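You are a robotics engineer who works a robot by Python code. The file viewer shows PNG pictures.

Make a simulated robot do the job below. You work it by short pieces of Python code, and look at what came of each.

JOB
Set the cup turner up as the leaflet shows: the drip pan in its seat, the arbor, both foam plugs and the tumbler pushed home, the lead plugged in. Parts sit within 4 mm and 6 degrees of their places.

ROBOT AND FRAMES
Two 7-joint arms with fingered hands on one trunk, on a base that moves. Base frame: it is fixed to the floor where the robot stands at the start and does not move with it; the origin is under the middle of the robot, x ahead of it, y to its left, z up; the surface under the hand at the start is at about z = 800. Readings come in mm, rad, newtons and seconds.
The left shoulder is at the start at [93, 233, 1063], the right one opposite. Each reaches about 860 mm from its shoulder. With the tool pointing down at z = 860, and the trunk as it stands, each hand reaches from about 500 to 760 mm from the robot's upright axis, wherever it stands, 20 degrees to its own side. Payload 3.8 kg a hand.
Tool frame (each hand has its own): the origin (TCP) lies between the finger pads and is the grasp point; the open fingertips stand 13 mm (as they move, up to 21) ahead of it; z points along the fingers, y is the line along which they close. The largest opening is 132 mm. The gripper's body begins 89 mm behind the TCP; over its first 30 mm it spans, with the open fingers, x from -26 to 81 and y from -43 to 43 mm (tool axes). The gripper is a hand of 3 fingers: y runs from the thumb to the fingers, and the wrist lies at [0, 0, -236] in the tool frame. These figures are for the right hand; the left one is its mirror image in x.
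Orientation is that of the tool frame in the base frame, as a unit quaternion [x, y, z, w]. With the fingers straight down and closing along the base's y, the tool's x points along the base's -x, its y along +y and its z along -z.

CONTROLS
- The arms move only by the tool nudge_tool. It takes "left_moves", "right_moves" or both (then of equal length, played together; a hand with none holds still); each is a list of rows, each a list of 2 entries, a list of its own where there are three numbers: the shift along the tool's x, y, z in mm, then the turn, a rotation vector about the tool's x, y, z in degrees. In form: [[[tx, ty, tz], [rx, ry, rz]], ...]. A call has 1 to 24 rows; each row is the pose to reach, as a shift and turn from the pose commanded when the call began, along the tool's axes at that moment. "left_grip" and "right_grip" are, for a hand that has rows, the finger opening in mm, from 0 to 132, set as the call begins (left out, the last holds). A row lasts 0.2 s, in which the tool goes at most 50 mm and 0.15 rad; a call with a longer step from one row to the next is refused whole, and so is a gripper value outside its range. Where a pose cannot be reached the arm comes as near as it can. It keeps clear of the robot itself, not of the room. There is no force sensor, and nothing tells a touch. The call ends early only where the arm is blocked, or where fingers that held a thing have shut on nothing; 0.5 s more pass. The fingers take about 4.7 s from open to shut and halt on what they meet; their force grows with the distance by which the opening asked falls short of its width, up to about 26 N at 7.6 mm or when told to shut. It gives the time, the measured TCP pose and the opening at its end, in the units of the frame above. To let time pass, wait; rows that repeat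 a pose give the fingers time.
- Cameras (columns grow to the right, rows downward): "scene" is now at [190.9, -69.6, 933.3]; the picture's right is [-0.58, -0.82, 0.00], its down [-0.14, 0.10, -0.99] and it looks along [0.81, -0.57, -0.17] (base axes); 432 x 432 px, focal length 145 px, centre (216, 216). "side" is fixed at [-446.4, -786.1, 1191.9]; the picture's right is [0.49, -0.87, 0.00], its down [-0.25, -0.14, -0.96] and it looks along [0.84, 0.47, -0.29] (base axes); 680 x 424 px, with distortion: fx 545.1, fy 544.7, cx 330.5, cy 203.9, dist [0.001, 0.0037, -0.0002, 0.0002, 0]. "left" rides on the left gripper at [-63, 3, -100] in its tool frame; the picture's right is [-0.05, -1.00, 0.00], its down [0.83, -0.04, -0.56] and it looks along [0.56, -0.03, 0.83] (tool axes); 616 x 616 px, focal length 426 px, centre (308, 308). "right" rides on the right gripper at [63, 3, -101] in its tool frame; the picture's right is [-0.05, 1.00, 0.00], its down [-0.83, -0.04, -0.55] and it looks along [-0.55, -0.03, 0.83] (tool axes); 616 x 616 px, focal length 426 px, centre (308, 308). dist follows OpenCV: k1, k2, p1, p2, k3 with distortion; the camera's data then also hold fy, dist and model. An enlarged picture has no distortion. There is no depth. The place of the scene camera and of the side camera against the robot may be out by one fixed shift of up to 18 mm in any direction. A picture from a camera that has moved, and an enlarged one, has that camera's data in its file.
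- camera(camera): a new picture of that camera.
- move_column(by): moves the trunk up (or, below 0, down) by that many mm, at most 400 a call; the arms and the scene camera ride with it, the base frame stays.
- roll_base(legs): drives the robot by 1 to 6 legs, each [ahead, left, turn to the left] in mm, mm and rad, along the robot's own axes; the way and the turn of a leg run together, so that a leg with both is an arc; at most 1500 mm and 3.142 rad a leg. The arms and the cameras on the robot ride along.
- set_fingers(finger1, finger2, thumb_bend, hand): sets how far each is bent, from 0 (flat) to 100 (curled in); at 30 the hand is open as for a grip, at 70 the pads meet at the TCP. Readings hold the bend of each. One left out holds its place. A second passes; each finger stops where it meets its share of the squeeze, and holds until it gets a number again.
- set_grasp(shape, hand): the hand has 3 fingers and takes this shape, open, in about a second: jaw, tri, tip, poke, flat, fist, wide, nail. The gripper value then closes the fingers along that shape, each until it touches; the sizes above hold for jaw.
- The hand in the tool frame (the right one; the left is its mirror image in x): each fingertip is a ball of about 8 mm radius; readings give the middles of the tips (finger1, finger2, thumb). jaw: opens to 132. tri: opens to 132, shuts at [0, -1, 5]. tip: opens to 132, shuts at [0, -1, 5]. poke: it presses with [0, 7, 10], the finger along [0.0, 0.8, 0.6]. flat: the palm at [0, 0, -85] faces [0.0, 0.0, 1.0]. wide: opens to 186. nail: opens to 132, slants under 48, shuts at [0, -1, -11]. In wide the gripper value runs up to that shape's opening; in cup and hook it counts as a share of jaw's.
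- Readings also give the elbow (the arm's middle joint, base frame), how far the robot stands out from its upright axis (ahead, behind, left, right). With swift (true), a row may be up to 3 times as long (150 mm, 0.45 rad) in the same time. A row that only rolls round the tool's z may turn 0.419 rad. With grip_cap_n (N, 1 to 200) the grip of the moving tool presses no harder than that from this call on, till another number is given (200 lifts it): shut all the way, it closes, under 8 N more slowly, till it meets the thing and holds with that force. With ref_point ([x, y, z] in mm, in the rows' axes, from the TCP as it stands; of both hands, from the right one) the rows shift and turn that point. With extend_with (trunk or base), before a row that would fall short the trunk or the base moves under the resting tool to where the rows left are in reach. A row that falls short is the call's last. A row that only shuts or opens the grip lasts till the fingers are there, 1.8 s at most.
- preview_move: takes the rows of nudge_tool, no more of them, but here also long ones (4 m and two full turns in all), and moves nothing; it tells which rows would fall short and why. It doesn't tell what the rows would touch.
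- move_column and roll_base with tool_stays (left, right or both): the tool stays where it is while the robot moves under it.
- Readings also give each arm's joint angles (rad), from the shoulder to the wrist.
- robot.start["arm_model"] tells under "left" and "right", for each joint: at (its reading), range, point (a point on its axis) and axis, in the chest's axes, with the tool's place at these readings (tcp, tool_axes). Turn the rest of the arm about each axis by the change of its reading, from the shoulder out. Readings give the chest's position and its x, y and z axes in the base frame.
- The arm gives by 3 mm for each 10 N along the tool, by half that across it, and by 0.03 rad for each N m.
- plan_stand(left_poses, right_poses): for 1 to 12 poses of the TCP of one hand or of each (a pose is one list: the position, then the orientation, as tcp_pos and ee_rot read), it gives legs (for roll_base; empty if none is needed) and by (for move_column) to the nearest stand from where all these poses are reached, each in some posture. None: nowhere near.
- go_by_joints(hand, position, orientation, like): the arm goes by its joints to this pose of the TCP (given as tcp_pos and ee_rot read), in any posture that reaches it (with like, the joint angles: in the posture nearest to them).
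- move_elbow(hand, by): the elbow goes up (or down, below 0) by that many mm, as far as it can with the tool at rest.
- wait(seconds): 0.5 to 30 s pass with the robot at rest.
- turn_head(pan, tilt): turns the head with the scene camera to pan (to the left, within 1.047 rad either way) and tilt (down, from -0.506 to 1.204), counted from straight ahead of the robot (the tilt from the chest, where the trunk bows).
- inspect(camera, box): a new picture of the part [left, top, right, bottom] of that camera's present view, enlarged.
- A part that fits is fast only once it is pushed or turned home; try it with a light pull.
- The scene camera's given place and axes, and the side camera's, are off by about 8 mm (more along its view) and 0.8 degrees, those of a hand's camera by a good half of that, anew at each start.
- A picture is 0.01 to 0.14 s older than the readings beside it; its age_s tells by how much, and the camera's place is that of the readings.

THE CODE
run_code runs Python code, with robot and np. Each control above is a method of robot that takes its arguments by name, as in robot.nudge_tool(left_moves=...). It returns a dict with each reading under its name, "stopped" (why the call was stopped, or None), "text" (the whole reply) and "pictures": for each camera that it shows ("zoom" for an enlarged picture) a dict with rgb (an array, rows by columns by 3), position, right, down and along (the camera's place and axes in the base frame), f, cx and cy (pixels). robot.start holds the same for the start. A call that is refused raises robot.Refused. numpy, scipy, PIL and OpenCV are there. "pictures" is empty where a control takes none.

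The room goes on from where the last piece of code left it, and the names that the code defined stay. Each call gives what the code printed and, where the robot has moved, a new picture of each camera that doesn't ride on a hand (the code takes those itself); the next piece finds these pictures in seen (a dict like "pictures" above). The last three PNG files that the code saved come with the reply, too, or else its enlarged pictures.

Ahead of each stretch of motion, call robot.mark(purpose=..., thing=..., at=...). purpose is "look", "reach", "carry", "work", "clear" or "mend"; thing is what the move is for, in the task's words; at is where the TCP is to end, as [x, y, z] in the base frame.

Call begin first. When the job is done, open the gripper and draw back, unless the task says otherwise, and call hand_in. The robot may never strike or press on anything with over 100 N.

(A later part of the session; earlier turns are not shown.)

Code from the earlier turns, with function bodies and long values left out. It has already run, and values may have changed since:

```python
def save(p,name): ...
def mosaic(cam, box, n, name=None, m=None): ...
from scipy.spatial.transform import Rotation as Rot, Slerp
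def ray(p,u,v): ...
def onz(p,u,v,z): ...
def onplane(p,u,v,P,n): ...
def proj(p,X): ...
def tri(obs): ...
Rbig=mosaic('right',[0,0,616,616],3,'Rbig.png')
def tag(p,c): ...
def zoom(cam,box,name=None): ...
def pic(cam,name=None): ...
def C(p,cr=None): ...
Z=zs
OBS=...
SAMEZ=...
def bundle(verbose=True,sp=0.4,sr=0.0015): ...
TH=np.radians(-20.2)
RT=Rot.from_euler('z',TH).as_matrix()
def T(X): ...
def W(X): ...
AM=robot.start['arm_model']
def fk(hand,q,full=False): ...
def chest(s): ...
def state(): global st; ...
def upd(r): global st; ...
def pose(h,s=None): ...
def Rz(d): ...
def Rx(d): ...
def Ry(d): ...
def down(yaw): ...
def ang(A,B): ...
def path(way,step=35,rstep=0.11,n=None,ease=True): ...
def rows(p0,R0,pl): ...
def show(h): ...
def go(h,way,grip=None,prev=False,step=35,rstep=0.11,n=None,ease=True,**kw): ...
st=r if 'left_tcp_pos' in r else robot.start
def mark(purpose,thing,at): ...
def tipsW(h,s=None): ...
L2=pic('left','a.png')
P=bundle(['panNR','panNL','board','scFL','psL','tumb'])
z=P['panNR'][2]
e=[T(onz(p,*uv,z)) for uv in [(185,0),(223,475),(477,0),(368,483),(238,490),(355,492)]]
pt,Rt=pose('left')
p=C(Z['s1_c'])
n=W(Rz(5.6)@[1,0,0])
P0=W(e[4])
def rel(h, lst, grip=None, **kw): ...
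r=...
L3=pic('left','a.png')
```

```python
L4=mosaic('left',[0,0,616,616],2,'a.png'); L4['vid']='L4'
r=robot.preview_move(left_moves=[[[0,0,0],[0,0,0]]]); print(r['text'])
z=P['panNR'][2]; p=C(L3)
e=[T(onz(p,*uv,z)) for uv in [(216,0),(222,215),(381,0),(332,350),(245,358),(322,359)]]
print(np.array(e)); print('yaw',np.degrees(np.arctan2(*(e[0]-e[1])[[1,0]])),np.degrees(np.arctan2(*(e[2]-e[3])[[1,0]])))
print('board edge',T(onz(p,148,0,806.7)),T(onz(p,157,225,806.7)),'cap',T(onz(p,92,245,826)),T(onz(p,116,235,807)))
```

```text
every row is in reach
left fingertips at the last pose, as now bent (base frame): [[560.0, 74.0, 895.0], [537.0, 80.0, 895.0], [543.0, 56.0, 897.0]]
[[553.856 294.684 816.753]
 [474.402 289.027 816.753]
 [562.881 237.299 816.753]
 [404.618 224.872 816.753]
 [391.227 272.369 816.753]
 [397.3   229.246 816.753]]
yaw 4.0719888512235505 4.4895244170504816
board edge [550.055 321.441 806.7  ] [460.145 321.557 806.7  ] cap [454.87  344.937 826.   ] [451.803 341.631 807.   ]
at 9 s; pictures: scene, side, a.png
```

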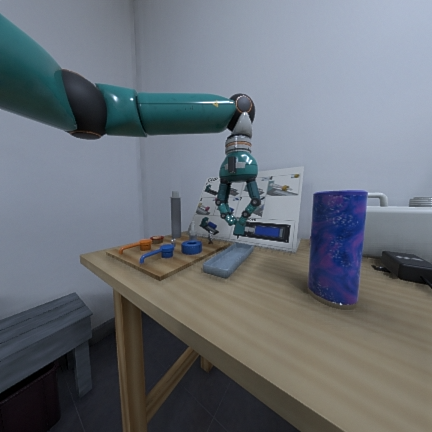

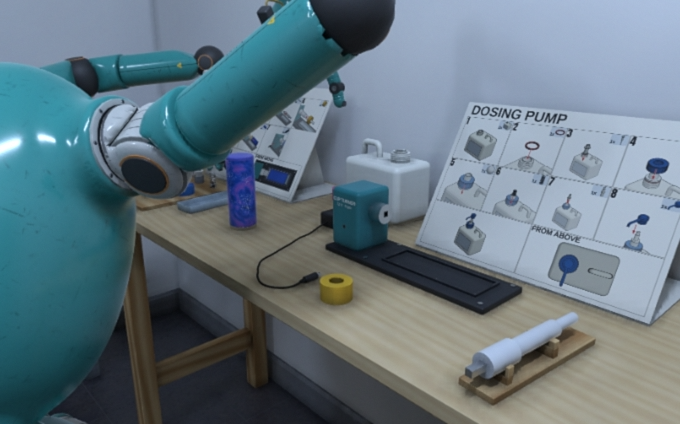

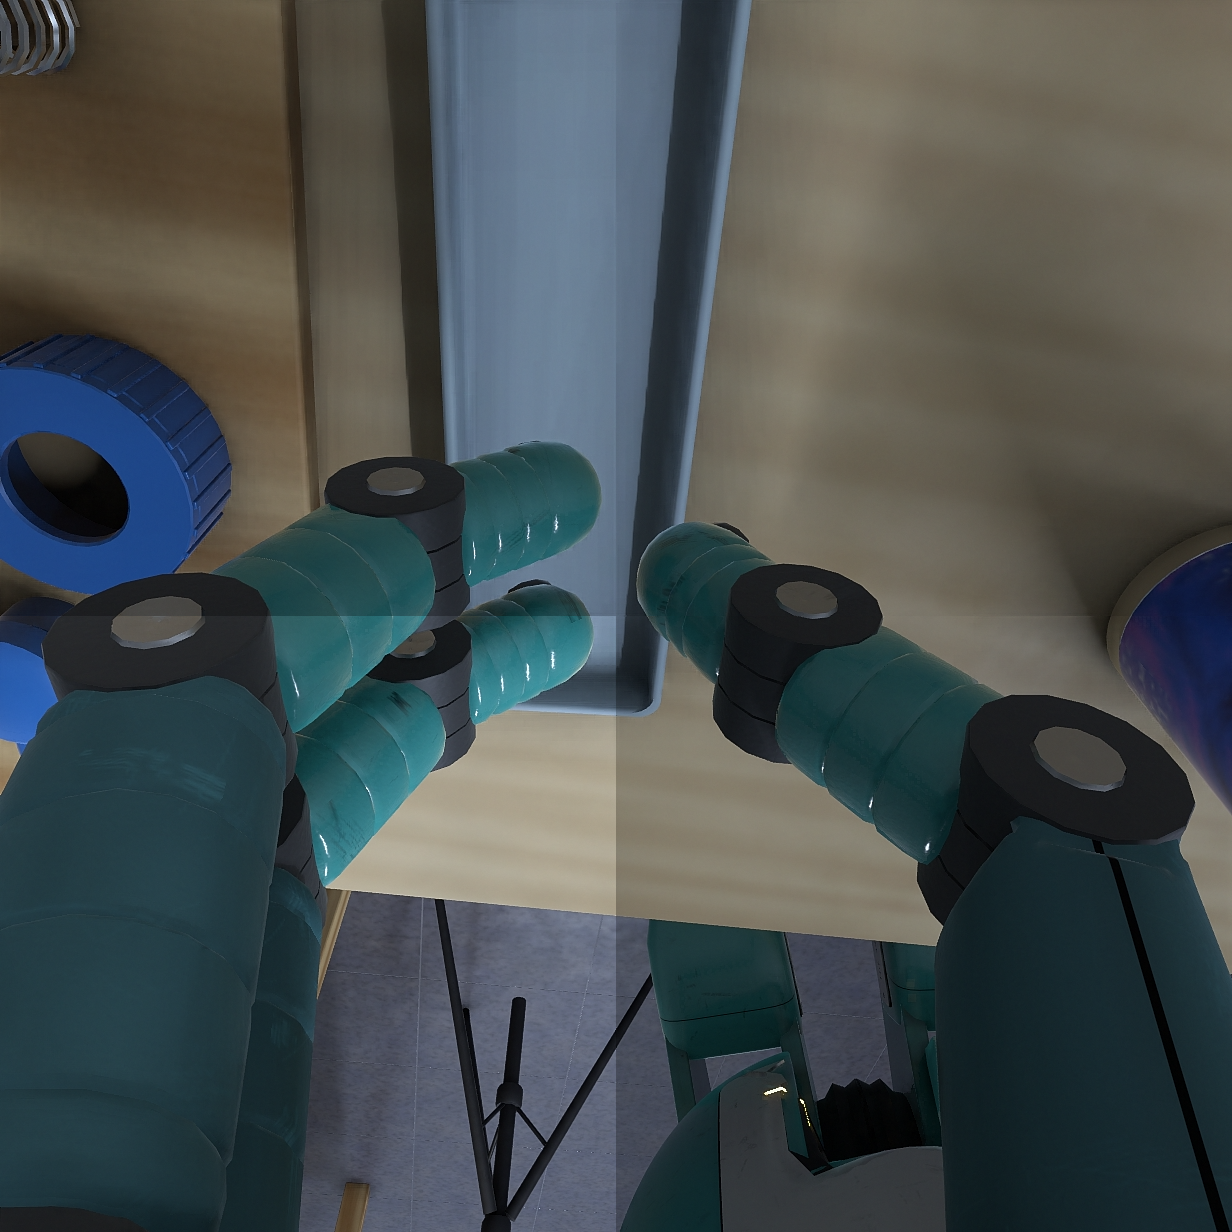

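```python
p=C(L4)
e=np.array([T(onz(p,*uv,z)) for uv in [(428,0),(444,460),(751,0),(660,700),(490,712),(640,716)]]); print(e)
vc=(np.interp(486,e[[1,0],0],e[[1,0],1])+np.interp(486,e[[3,2],0],e[[3,2],1]))/2; print(vc)
mark('mend','drip pan',(486,vc,813))
r=go('left',[((486,vc,850),down(4.3)),((486,vc,813),down(4.3))],grip=70,n=14)
L5=pic('left','a.png'); L5['vid']='L5'
Z['s1_e']=zoom('scene',[196,215,268,287],'b.png')
```

```text
[[553.895 295.437 816.753]
 [467.163 288.747 816.753]
 [562.735 239.232 816.753]
 [404.528 225.986 816.753]
 [392.778 272.514 816.753]
 [397.931 230.504 816.753]]
261.5035822390636
left tcp [487.3 260.9 814.3] x [-0.997 -0.075 -0.001] z [ 0.001  0.004 -1.   ] w 70.2 
  tips [[-12.5, 42.4, 4.2], [11.9, 43.1, 5.0], [0.4, -43.7, 3.7]] q [ 1.937  0.838 -1.297  1.567 -1.569  1.543 -0.693] elbow [ 259.  453. 1058.] t 12.1
at 12 s; pictures: scene, side, a.png, b.png
```

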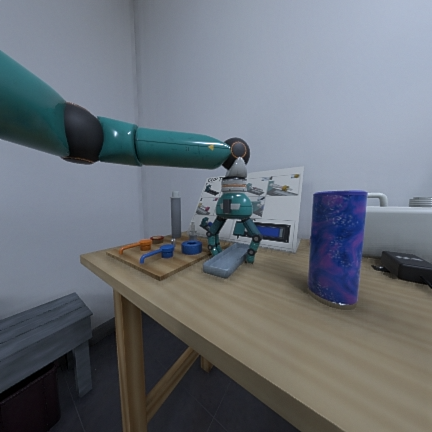

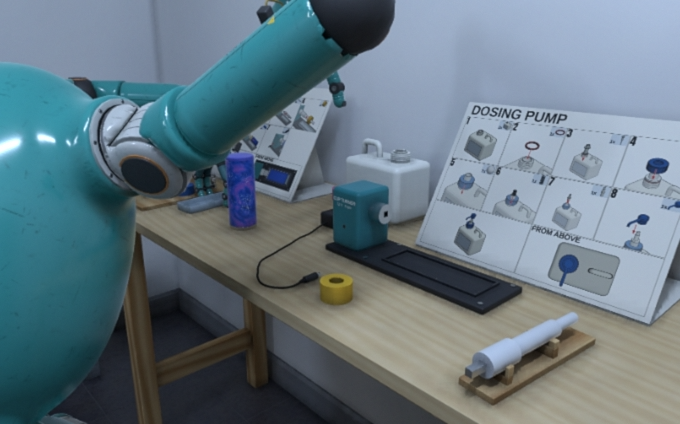

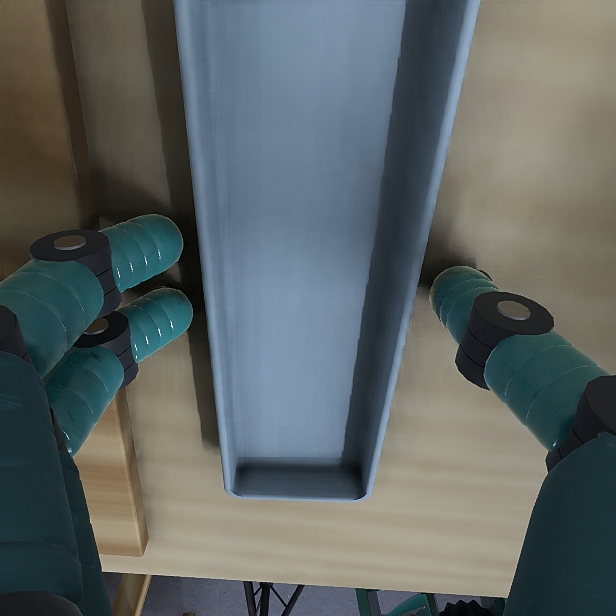

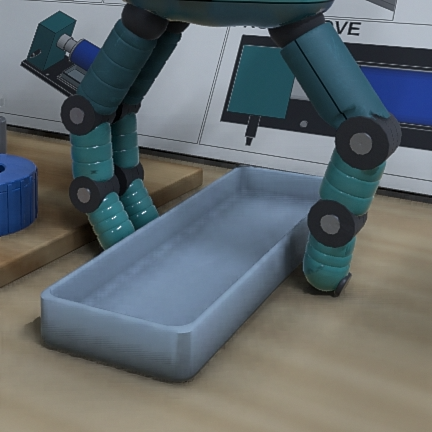

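```python
r=rel('left',[(0,0.5,-1.3)]*6,grip=50,grip_cap_n=200)
L6=pic('left','a.png')
Z['s1_f']=zoom('scene',[196,215,268,287],'b.png')
print(st['left_bend'])
```

```text
left tcp [487.3 261.9 814. ] x [-0.997 -0.073 -0.003] z [ 0.003  0.005 -1.   ] w 52.4 
  tips [[-12.1, 35.3, 4.8], [11.6, 36.0, 4.9], [0.6, -34.1, 4.3]] q [ 1.936  0.84  -1.297  1.564 -1.571  1.543 -0.698] elbow [ 257.  455. 1060.] t 13.8
[54.0, 54.0, 55.0]
at 14 s; pictures: scene, side, a.png, b.png
```

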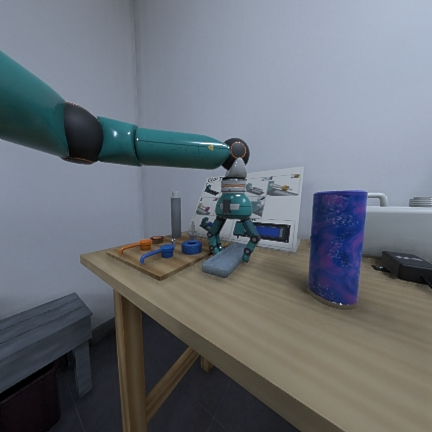

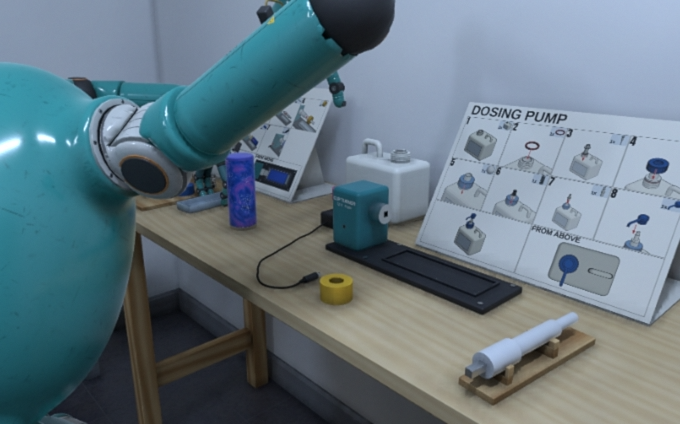

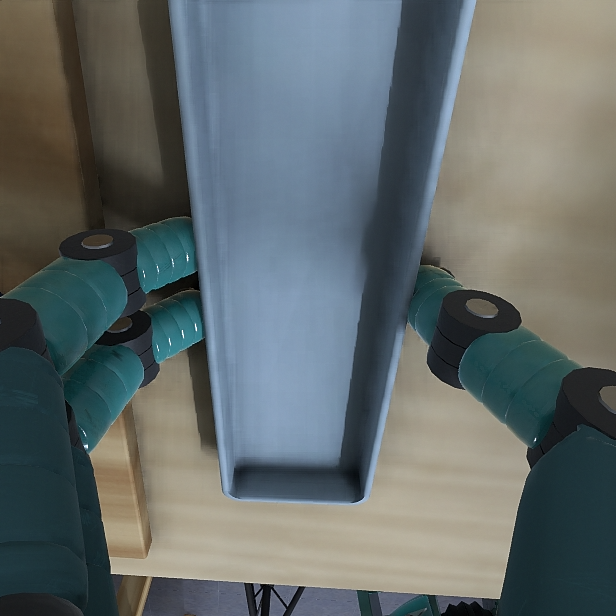

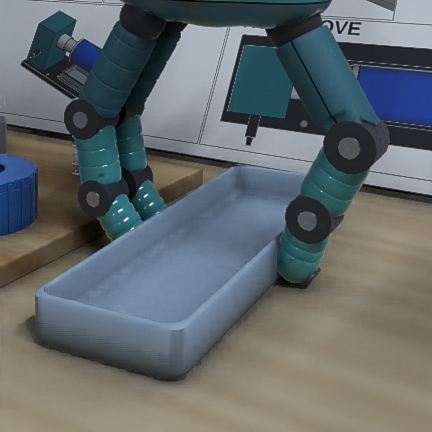

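```python
mark('carry','drip pan',(548,-374,826))
r=rel('left',[(0,0,4),(0,0,11),(0,0,19),(0,0,27)])
L7=pic('left','a.png')
Z['s1_g']=zoom('scene',[196,210,268,282],'b.png')
print(st['left_bend'])
```

```text
left tcp [487.  261.2 838.5] x [-0.997 -0.074  0.002] z [-0.002 -0.    -1.   ] w 52.7 
  tips [[-12.1, 35.3, 4.8], [11.6, 36.0, 4.9], [0.6, -34.1, 4.3]] q [ 1.969  0.848 -1.274  1.564 -1.536  1.581 -0.698] elbow [ 258.  454. 1071.] t 15.1
[54.0, 54.0, 55.0]
at 15 s; pictures: scene, side, a.png, b.png
```

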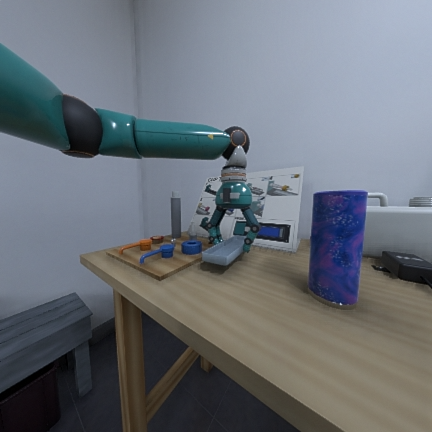

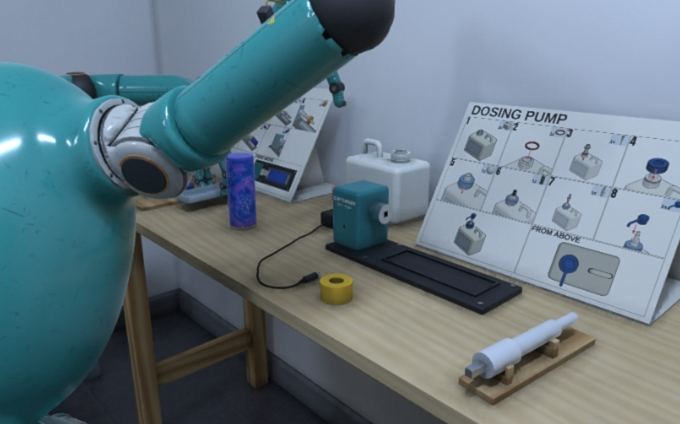

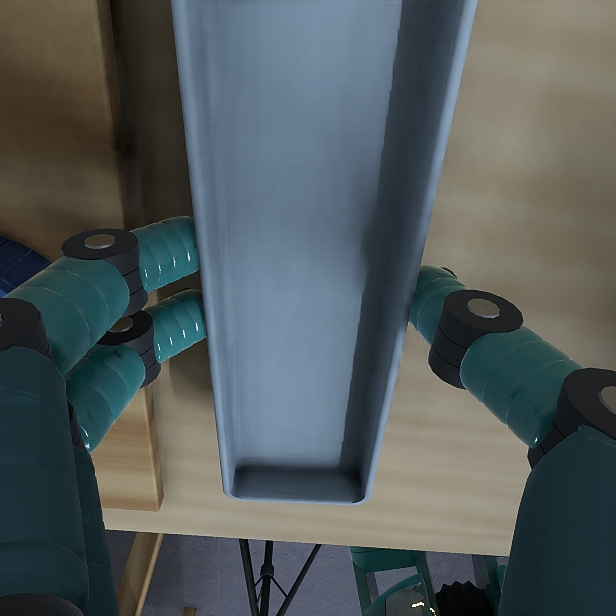

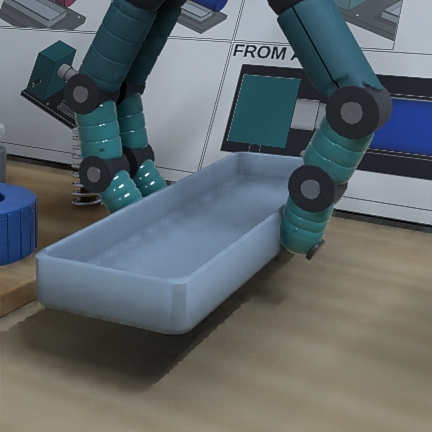

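```python
def rodr(a,t):
    K=np.array([[0,-a[2],a[1]],[a[2],0,-a[0]],[-a[1],a[0],0]]); return np.eye(3)+np.sin(t)*K+(1-np.cos(t))*K@K
MM={h:dict(ax=np.array(AM[h]['axis'])/np.linalg.norm(AM[h]['axis'],axis=1)[:,None],pt=np.array(AM[h]['point']),at=np.array(AM[h]['at']),rg=np.array(AM[h]['range']),tcp=np.array(AM[h]['tcp']),ta=Rot.from_matrix(np.array(AM[h]['tool_axes']).T).as_matrix()) for h in AM}
def fk(hand,q,full=False):
    m=MM[hand]; R=np.eye(3); t=np.zeros(3); pts=np.zeros((7,3));axs=np.zeros((7,3))
    for i in range(7):
        a=m['ax'][i]; pt=m['pt'][i]; pts[i]=R@pt+t; axs[i]=R@a
        Ri=rodr(a,q[i]-m['at'][i]); t=t+R@(pt-Ri@pt); R=R@Ri
    return (R@m['tcp']+t,R@m['ta'],pts,axs) if full else (R@m['tcp']+t,R@m['ta'])
cp0,cR0=chest(robot.start)
def chestT(B=None):
    if B is None:
        cp,cR=chest(st); return T(cp),RT.T@cR
    return np.array([B[0],B[1],0])+Rz(B[2])@cp0,Rz(B[2])@cR0
def ik(h,p,R,q0,B=None,it=40):
    cp,cR=chestT(B); pl=cR.T@(np.array(p)-cp); Rl=cR.T@R; q=np.array(q0,float); rg=MM[h]['rg']
    for _ in range(it):
        t,Rt,pts,axs=fk(h,q,True)
        e=np.r_[(pl-t)/200,Rot.from_matrix(Rl@Rt.T).as_rotvec()]
        if np.linalg.norm(e)<1e-3: break
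        J=np.vstack([np.cross(axs,t-pts).T/200,axs.T])
        for k in range(2):
            dq=J.T@np.linalg.solve(J@J.T+1e-3*np.eye(6),e)
            bad=((q<=rg[:,0]+1e-6)&(dq<0))|((q>=rg[:,1]-1e-6)&(dq>0))
            if not bad.any(): break
            J=J*(~bad)
        dq*=min(1,0.4/np.abs(dq).max()); q=np.clip(q+dq,rg[:,0],rg[:,1])
    return q,np.linalg.norm(e),cp+pts@cR.T
def margin(h,q): rg=MM[h]['rg']; return np.min(np.minimum(q-rg[:,0],rg[:,1]-q))
rng=np.random.default_rng(0)
def best(h,p,R,B=None,n=16):
    out=[]
    for i in range(n):
        q0=MM[h]['at']*0+np.array([1.8,1.0,0,1.5,0,0.8,0])+rng.normal(size=7)*[.5,.5,.8,.3,1.2,.8,1.5]
        q,e,pts=ik(h,p,R,np.clip(q0,*MM[h]['rg'].T),B)
        if e<2e-3 and pts[3][2]>950: out.append((margin(h,q),q,pts[3]))
    out.sort(key=lambda o:-o[0]); return out
def grasp(a,n,al):
    a=np.array(a,float);n=np.array(n,float);c,s=np.cos(np.radians(al)),np.sin(np.radians(al))
    z=c*a-s*n;x=s*a+c*n; return np.stack([x,np.cross(z,x),z],1)
def hdir(d): return Rz(d)@[1,0,0]
DN=(0,0,-1)
for B in [(0,-300,0),(-20,-260,0)]:
    print(B)
    for nm,h,p,R in [('pan','left',(548,-375,826),down(-89)),('arb','right',(390,-612,843),down(-4)),('arb2','right',(390,-612,843),down(176)),('arbin','right',(547,-330,889),down(91)),
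       ('yel-90','right',(371,-315,822),grasp(DN,hdir(-90),35)),('yel0','right',(371,-315,822),grasp(DN,hdir(0),35)),('yel-140','right',(371,-315,822),grasp(DN,hdir(-140),35)),('yelin','right',(547,-480,886),grasp((0,1,0),(0,0,1),35)),
       ('tumb','right',(447,75,930),grasp(DN,hdir(-115),35)),('lead','right',(380,-240,812),down(-8)),('jack','right',(480,-190,860),down(0))]:
        o=best(h,p,R,B); print(nm,len(o),[(round(a[0],2),a[1].round(1),a[2].round(0)) for a in o[:1]])
```

```text
(0, -300, 0)
pan 10 [(np.float64(0.54), array([ 2.4,  0.4, -2. ,  1.2, -1. ,  1.2, -2. ]), array([ 393., -139., 1161.]))]
arb 12 [(np.float64(0.25), array([ 1. ,  1.5, -0.3,  2.3, -1.5,  1.7,  2.6]), array([ 204., -840., 1028.]))]
arb2 16 [(np.float64(0.27), array([ 0. ,  2.3,  0.3,  2.2, -1.2,  1. , -0.7]), array([ 191., -779., 1226.]))]
arbin 11 [(np.float64(0.58), array([ 2.4,  0.8, -1.7,  1.5, -1.2,  1.4,  1.1]), array([ 392., -580., 1178.]))]
yel-90 7 [(np.float64(0.17), array([ 1.4,  1.1, -0.9,  2.3, -1.7,  1.1,  1.5]), array([ 327., -744.,  974.]))]
yel0 9 [(np.float64(0.51), array([ 2.1,  0.7, -1.6,  1.6, -0.9,  1.5, -0.3]), array([ 411., -590., 1085.]))]
yel-140 0 []
yelin 10 [(np.float64(0.37), array([ 1.2,  1.1, -0.4,  1.6, -1.1,  1.4, -2.6]), array([ 277., -782.,  950.]))]
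tumb 14 [(np.float64(0.39), array([ 2.6, -0. , -1.6,  1. , -1.3,  0.8,  2. ]), array([ 331., -338., 1166.]))]
lead 10 [(np.float64(0.49), array([ 2.5,  0.5, -1.8,  1.9,  1.9, -1. ,  0.3]), array([ 389., -502., 1191.]))]
jack 7 [(np.float64(0.63), array([ 2.3,  0.4, -1.6,  1.4,  1.9, -1.4, -0.2]), array([ 400., -474., 1146.]))]
(-20, -260, 0)
pan 10 [(np.float64(0.53), array([ 2.2,  0.2, -1.5,  0.9,  1.8, -1.5,  1.1]), array([ 379., -129., 1084.]))]
arb 12 [(np.float64(0.36), array([ 1.1,  1.7, -0.5,  2.2, -1.4,  1.5,  2.4]), array([ 162., -805., 1091.]))]
arb2 13 [(np.float64(0.44), array([-0.1,  2.1,  0.5,  2.1, -1.2,  1.2, -0.8]), array([ 159., -772., 1183.]))]
arbin 11 [(np.float64(0.34), array([ 2.6,  0.7, -2.2,  1.4, -0.8,  1.1,  0.8]), array([ 347., -522., 1237.]))]
yel-90 7 [(np.float64(0.22), array([ 1.3,  1.1, -0.7,  2.3, -1.6,  1.2,  1.3]), array([ 277., -729.,  958.]))]
yel0 10 [(np.float64(0.6), array([ 2.3,  0.8, -1.9,  1.6, -0.7,  1.4, -0.6]), array([ 381., -558., 1137.]))]
yel-140 0 []
yelin 12 [(np.float64(0.27), array([ 1.2,  1.1, -0.3,  1.4, -1.1,  1.5, -2.7]), array([ 263., -737.,  951.]))]
tumb 7 [(np.float64(0.53), array([ 2.4,  0.1, -1.4,  1.2,  1.6, -1. , -1.1]), array([ 351., -344., 1134.]))]
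lead 6 [(np.float64(0.14), array([ 1.9,  0.6, -1.3,  1.9, -1.6,  1.6, -2.9]), array([ 393., -539., 1040.]))]
jack 7 [(np.float64(0.62), array([ 2.3,  0.5, -1.7,  1.4,  1.9, -1.3, -0.2]), array([ 382., -466., 1155.]))]
at 15 s; pictures: none, as the robot has not moved
```

```python
r=go('left',[((490,258,930),down(-12)),((515,200,992),down(-42)),((548,118,995),down(-69))],step=25,rstep=0.085)
def base():
    x,y,h=st['robot x, y, heading']; t=T([x,y,0]); return t[0],t[1],np.degrees(h-TH)
def roll_to(u,v,hd,**kw):
    u0,v0,h0=base(); dth=np.radians(hd-h0)
    d=Rz(-h0-(hd-h0)/2)@[u-u0,v-v0,0]/np.sinc(dth/2/np.pi)
    r=upd(robot.roll_base(legs=[[float(d[0]),float(d[1]),float(dth)]],**kw)); print('base',np.round(base(),1)); return r
if not r.get('stopped') and st['left_gripper_width']>51:
    r=roll_to(-10,-290,0)
    upd(robot.turn_head(pan=-0.15,tilt=0.2))
show('left');show('right')
L8=mosaic('left',[0,0,616,616],2,'a.png'); L8['vid']='L8'
R1=mosaic('right',[0,0,616,616],2,'b.png'); R1['vid']='R1'
```

```text
left tcp [548.1 118.9 992.9] x [-0.361  0.932  0.003] z [-0.001  0.003 -1.   ] w 52.7 
  tips [[-12.1, 35.3, 4.8], [11.6, 36.0, 4.9], [0.6, -34.1, 4.3]] q [ 2.349  0.389 -1.229  0.932 -1.407  1.806 -2.037] elbow [ 313.  290. 1157.] t 18.9
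base [ -11.9 -293.9   -0.3]
left tcp [ 542.4 -371.4  993.7] x [-0.01  1.    0.  ] z [ 0.003  0.001 -1.   ] w 51.8 
  tips [[-12.1, 35.3, 4.8], [12.6, 33.7, 5.7], [0.6, -34.7, 5.0]] q [ 2.349  0.387 -1.229  0.927 -1.407  1.806 -2.037] elbow [ 382. -128. 1157.] t 23.3
right tcp [ 286.4 -613.1 1099.4] x [-1.     0.009  0.   ] z [ 0.  0. -1.] w 131.8 
  tips [[12.7, 73.5, 5.2], [-12.3, 73.9, 5.1], [0.1, -74.5, 3.3]] q [ 1.005  2.143  0.243  2.053 -0.721  1.902  2.419] elbow [  89. -804. 1216.] t 23.3
at 23 s; pictures: scene, side, a.png, b.png
```

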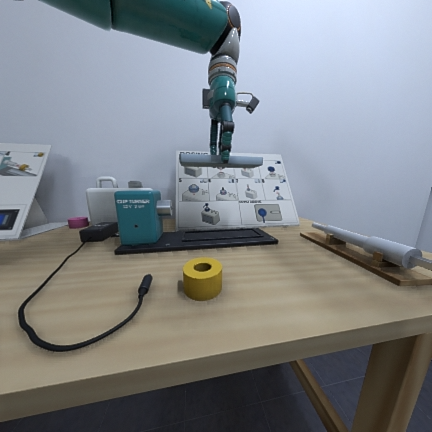

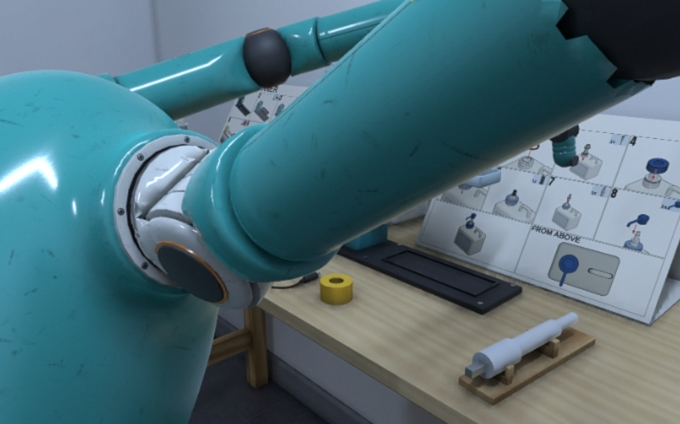

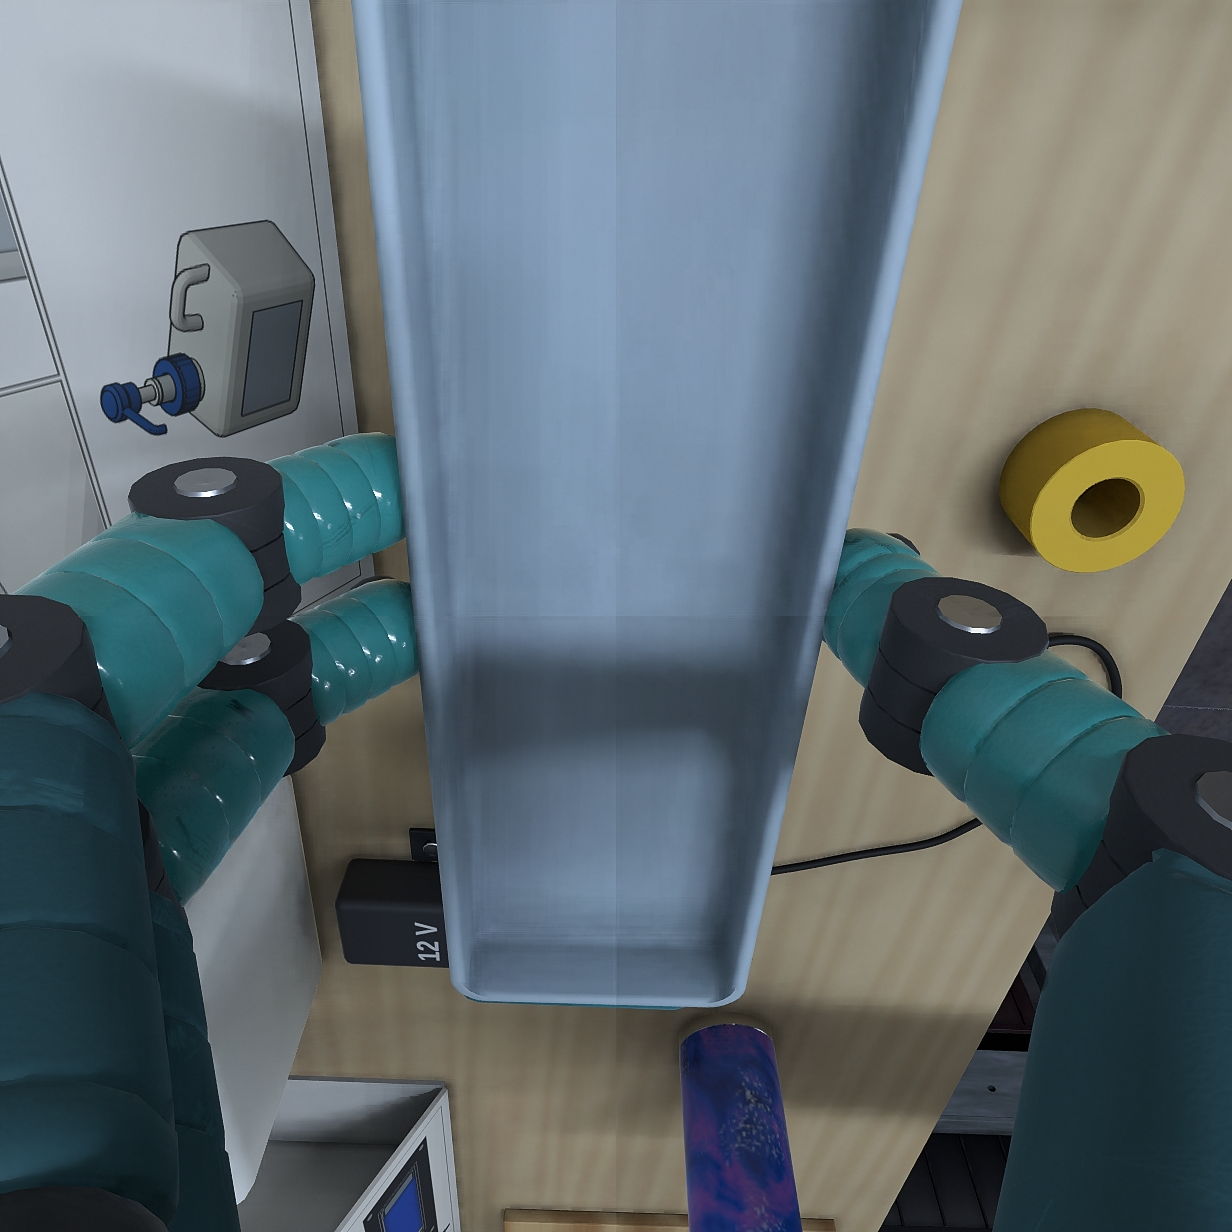

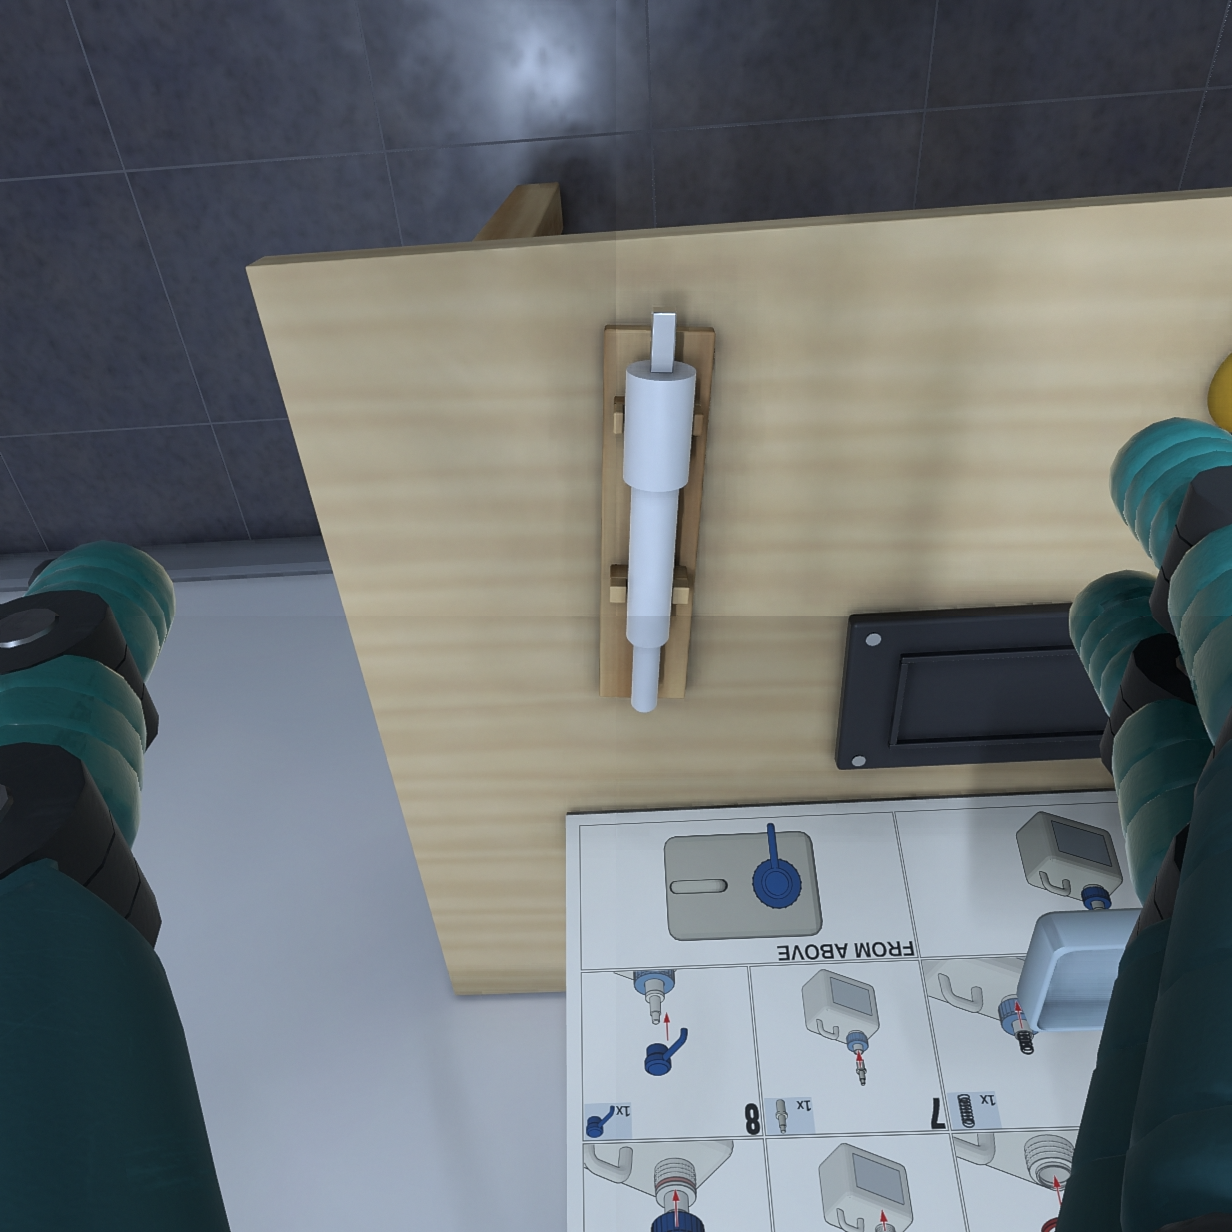

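```python
Z['s2']=mosaic('scene',[100,140,316,284],3,'a.png',m=2); Z['s2']['vid']='S2'
Z['s2_hand']=zoom('scene',[165,45,290,170],'hand.png'); Z['s2_hand']['vid']='S2'
Z['s2_arbor']=mosaic('scene',[288,210,432,282],2,m=1); Z['s2_arbor']['vid']='S2'
Z['s2_pink']=zoom('scene',[50,190,122,262]); Z['s2_pink']['vid']='S2'
Z['s2_yel']=mosaic('scene',[110,245,254,317],2,m=1); Z['s2_yel']['vid']='S2'
Z['r1_seat']=zoom('right',[405,270,560,425],'b.png'); Z['r1_seat']['vid']='R1'
Z['r1_arb']=mosaic('right',[272,145,382,365],1,m=2); Z['r1_arb']['vid']='R1'
```

```text
at 23 s; pictures: a.png, hand.png, b.png
```

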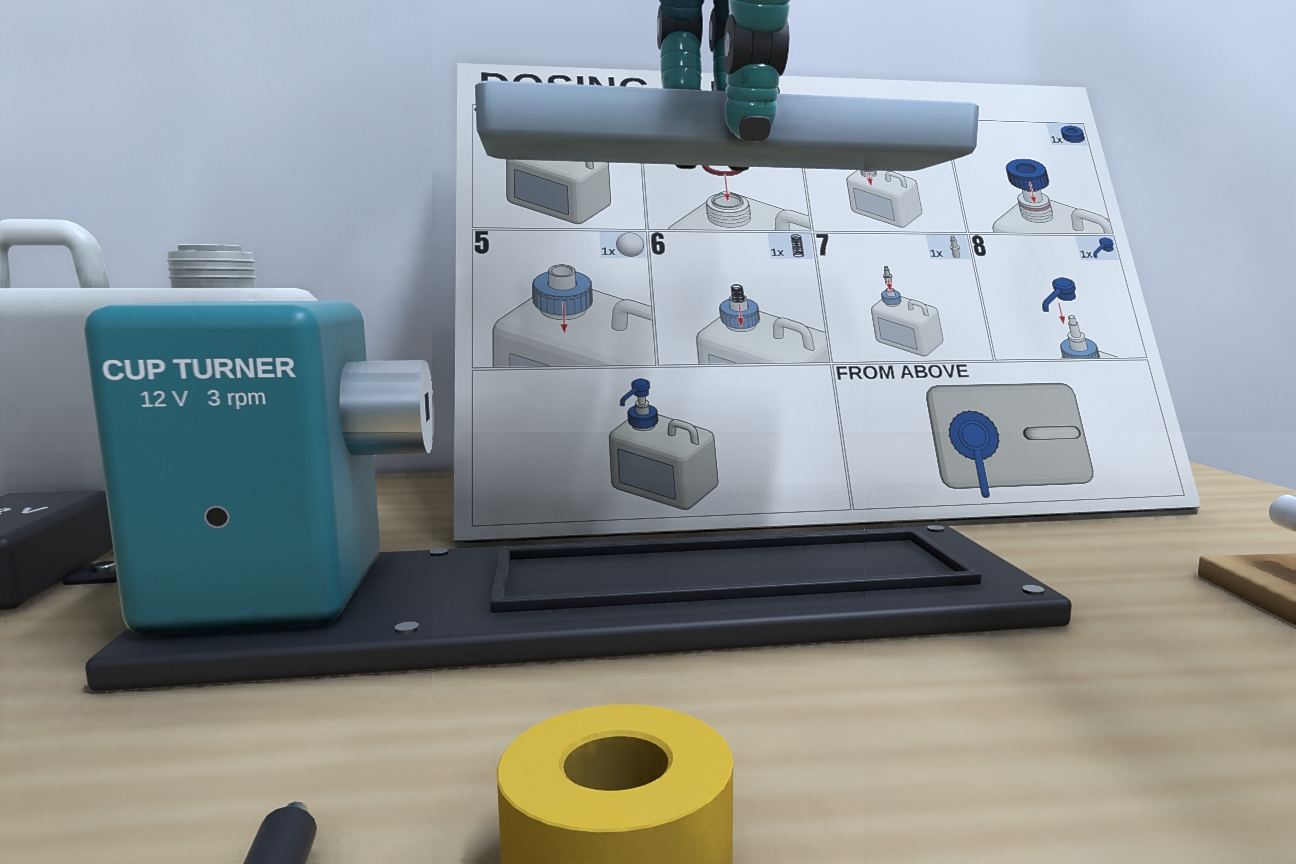

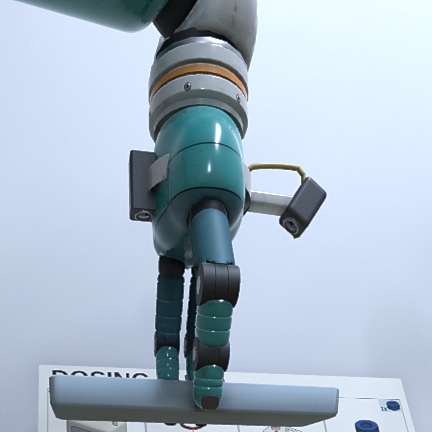

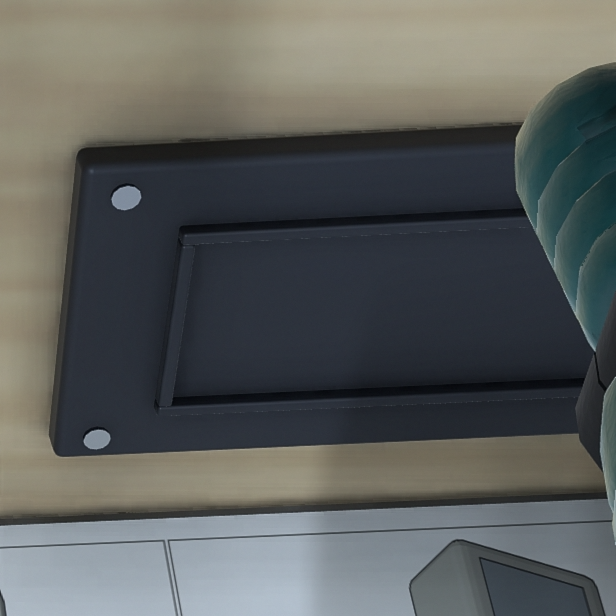

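```python
def add(p,**kw):
    for k,uv in kw.items(): OBS.setdefault(k,[]).append((p,*uv))
add(Z['s2'],jack=(217,517),scFL=(406.5,626),scBL=(438.5,551),scBR=(935.5,528),scFR=(1033,588.5),yel=(616,759),seatFL=(491,600),seatBL=(498,547),seatFR=(981,574),seatBR=(915,531),dlBL=(473,525),dlML=(472,369),dlarrow=(564,333),dlBM=(851,509),dlMM=(832,364),sock=(427,407),dlBR=(1183,495),dlMR=(1147,359))
add(Z['d_chuck'],sock=(396,233))
add(Z['r1_seat'],scFR=(126.5,197.5),scBR=(97,439),seatFR=(179,233),seatBR=(156,412),dlBM=(167,540))
add(R1,dlMM=(920,959),dlBR=(580,826),dlMR=(581.5,970))
add(L8,yel=(1107,508),psR=(431,850),dlBL=(362,574))
SAMEZ+= [['dlBL','dlBR'],['dlML','dlMM','dlMR']]
P=bundle(['jack','scFL','scBL','scFR','scBR','yel','seatFL','seatBL','seatFR','seatBR','sock','psR','dlBL','dlBM','dlBR','tumb','panNR','tip'])
print('left tips pred',proj(C(Z['s2']),np.array(tipsW('left'))))
```

```text
scene [-9.157 -1.678 -7.414] [ 0.495 -0.068  0.069]
side [-3.196  2.016  9.239] [-0.088  0.229  0.282]
left [-0.587  0.843  0.662] [ 0.115  0.123 -0.324]
right [ 0.83  -0.56   2.854] [ 0.371 -0.317 -0.075]
shift [ 2.243 -5.129 -5.078] cost 53.13122078104738
L1 [ 0.194 -0.158  0.037] [-0.027 -0.029  0.041]
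L2 [ 0.038  0.124 -0.299] [-0.014 -0.046 -0.022]
L8 [0.067 0.104 0.107] [ 0.03  -0.011 -0.003]
R1 [-0.031 -0.079 -0.121] [-0.009  0.057 -0.053]
S2 [-0.12  -0.057  0.026] [-0.058  0.022 -0.006]
jack [ 500.9 -188.   853.2] [('ri', 0.7), ('sc', 0.1), ('si', 1.2), ('sc', 0.5)]
scFL [ 498.6 -247.   811.7] [('ri', 0.7), ('sc', 0.4), ('si', 1.1), ('sc', 0.5)]
scFR [ 500.5 -485.   811.7] [('si', 0.5), ('sc', 0.3), ('sc', 0.8), ('ri', 0.8)]
scBL [ 588.2 -246.2  811.7] [('si', 0.7), ('sc', 0.4)]
scBR [ 590.7 -484.4  811.7] [('si', 0.2), ('sc', 0.9), ('ri', 0.5)]
yel [ 370.7 -312.7  827.9] [('ri', 0.6), ('sc', 0.9), ('si', 0.6), ('sc', 0.3), ('le', 0.4)]
tip [ 401.2 -236.4  804.2] [('ri', 0.4), ('sc', 0.4), ('si', 0.8)]
seatFL [ 510.1 -275.1  814.7] [('ri', 1.7), ('si', 1.8), ('sc', 0.6), ('sc', 1.7)]
seatBL [ 576.6 -274.4  814.8] [('ri', 1.8), ('si', 3.2), ('sc', 2.8)]
seatFR [ 512.1 -469.6  814.7] [('si', 1.6), ('sc', 0.8), ('sc', 1.3), ('ri', 2.0)]
seatBR [ 577.7 -468.8  814.7] [('si', 0.5), ('sc', 1.7), ('sc', 1.3), ('ri', 0.9)]
dlBL [ 635.5 -256.7  810.2] [('ri', 1.3), ('si', 1.0), ('sc', 0.9), ('le', 0.7)]
dlBM [ 638.3 -457.4  810.2] [('si', 1.7), ('sc', 1.1), ('sc', 0.3), ('ri', 1.6)]
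psR [618.  -93.4 804. ] [('ri', 0.4), ('le', 0.4)]
panNR [403.9 215.8 816.6] [('le', 1.6), ('le', 0.9), ('sc', 1.3), ('le', 2.7)]
tumb [445.8  73.9 954.2] [('le', 0.2), ('si', 0.5)]
sock [ 541.9 -251.9  883.5] [('sc', 0.4), ('si', 0.4)]
dlBR [ 639.6 -658.6  810.2] [('sc', 0.2), ('ri', 0.1)]
left tips pred [[743.733 142.605]
 [686.914 142.658]
 [751.74  109.88 ]]
at 23 s; pictures: none, as the robot has not moved
```

```python
def ontool(p,u,v,h,z,pr=None):
    pt,Rt=pr or pose(h); X=T(onplane(C(p),u,v,W(pt+Rt[:,2]*z),W(Rt[:,2]))); return (X-pt)@Rt
e=np.array([ontool(L8,*uv,'left',-2.5) for uv in [(353,0),(450,975),(962,0),(747,985),(480,1001),(715,1006)]]); print(e)
pt,Rt=pose('left'); p=C(Z['s2'])
for uv,y in [((476,95),-25),((978,110),-25),((490,83),-28),((965,103),-28),((490,128),-27),((960,146),-27),((495,158),27),((915,170),27),((946,160),0)]:
    print(uv,(T(onplane(p,*uv,W(pt+Rt[:,1]*y),W(Rt[:,1])))-pt)@Rt)
print([ (T(onz(C(R1),*uv,pt[2]+2.5))-pt)@Rt for uv in [(1047,955),(1030,1025),(1070,944),(1045,1032)]])
p=C(Z['r1_seat']); print('seat inner',[T(onz(p,*uv,814.7)).round(1) for uv in [(195,246),(173,404),(520,229),(580,386)]])
p=C(Rbig); print('seat inner',[T(onz(p,*uv,814.7)).round(1) for uv in [(569,667),(545,821),(0,505),(0,690)]])
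```

```text
[[-63.658  29.408  -2.5  ]
 [ 87.458  27.856  -2.5  ]
 [-66.961 -26.939  -2.5  ]
 [ 87.189 -29.185  -2.5  ]
 [ 95.666  22.389  -2.5  ]
 [ 94.523 -23.887  -2.5  ]]
(476, 95) [ 93.796 -25.      1.359]
(978, 110) [-87.584 -25.      0.47 ]
(490, 83) [ 88.842 -28.     -1.991]
(965, 103) [-80.844 -28.     -1.186]
(490, 128) [ 89.527 -27.     12.145]
(960, 146) [-80.316 -27.     13.672]
(495, 158) [91.161 27.    14.549]
(915, 170) [-86.061  27.     15.4  ]
(946, 160) [-87.572   0.     14.849]
[array([-91.094, -24.069,  -2.611]), array([-88.446,  22.739,  -2.479]), array([-83.899, -30.335,  -2.625]), array([-81.312,  28.245,  -2.46 ])]
seat inner [array([ 516.3, -464.9,  814.7]), array([ 575.2, -464. ,  814.7]), array([ 515.5, -375.9,  814.7]), array([ 574.8, -344.9,  814.7])]
seat inner [array([ 514.7, -279. ,  814.7]), array([ 572.3, -278.7,  814.7]), array([ 513.8, -446.5,  814.7]), array([ 576.3, -451.6,  814.7])]
at 23 s; pictures: none, as the robot has not moved
```

```python
r=go('left',[((544.1,-375,833),down(-90.2))],step=28)
Z['s3']=mosaic('scene',[160,200,304,272],2,'a.png',m=1); Z['s3']['vid']='S2'
Z['r1_b']=zoom('right',[420,290,523,393],'b.png'); Z['r1_b']['vid']='R1'
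L9=zoom('left',[190,400,406,616],'c.png'); L9['vid']='L9'
```

```text
left tcp [ 543.7 -373.8  831.8] x [-0.002  1.     0.005] z [ 0.003  0.005 -1.   ] w 52.2 
  tips [[-12.1, 35.3, 4.8], [12.2, 34.9, 5.4], [0.6, -34.7, 5.0]] q [ 2.098  0.375 -1.332  1.089 -1.539  1.566 -1.969] elbow [ 400. -109. 1075.] t 25.3
at 25 s; pictures: scene, side, a.png, b.png, c.png
```

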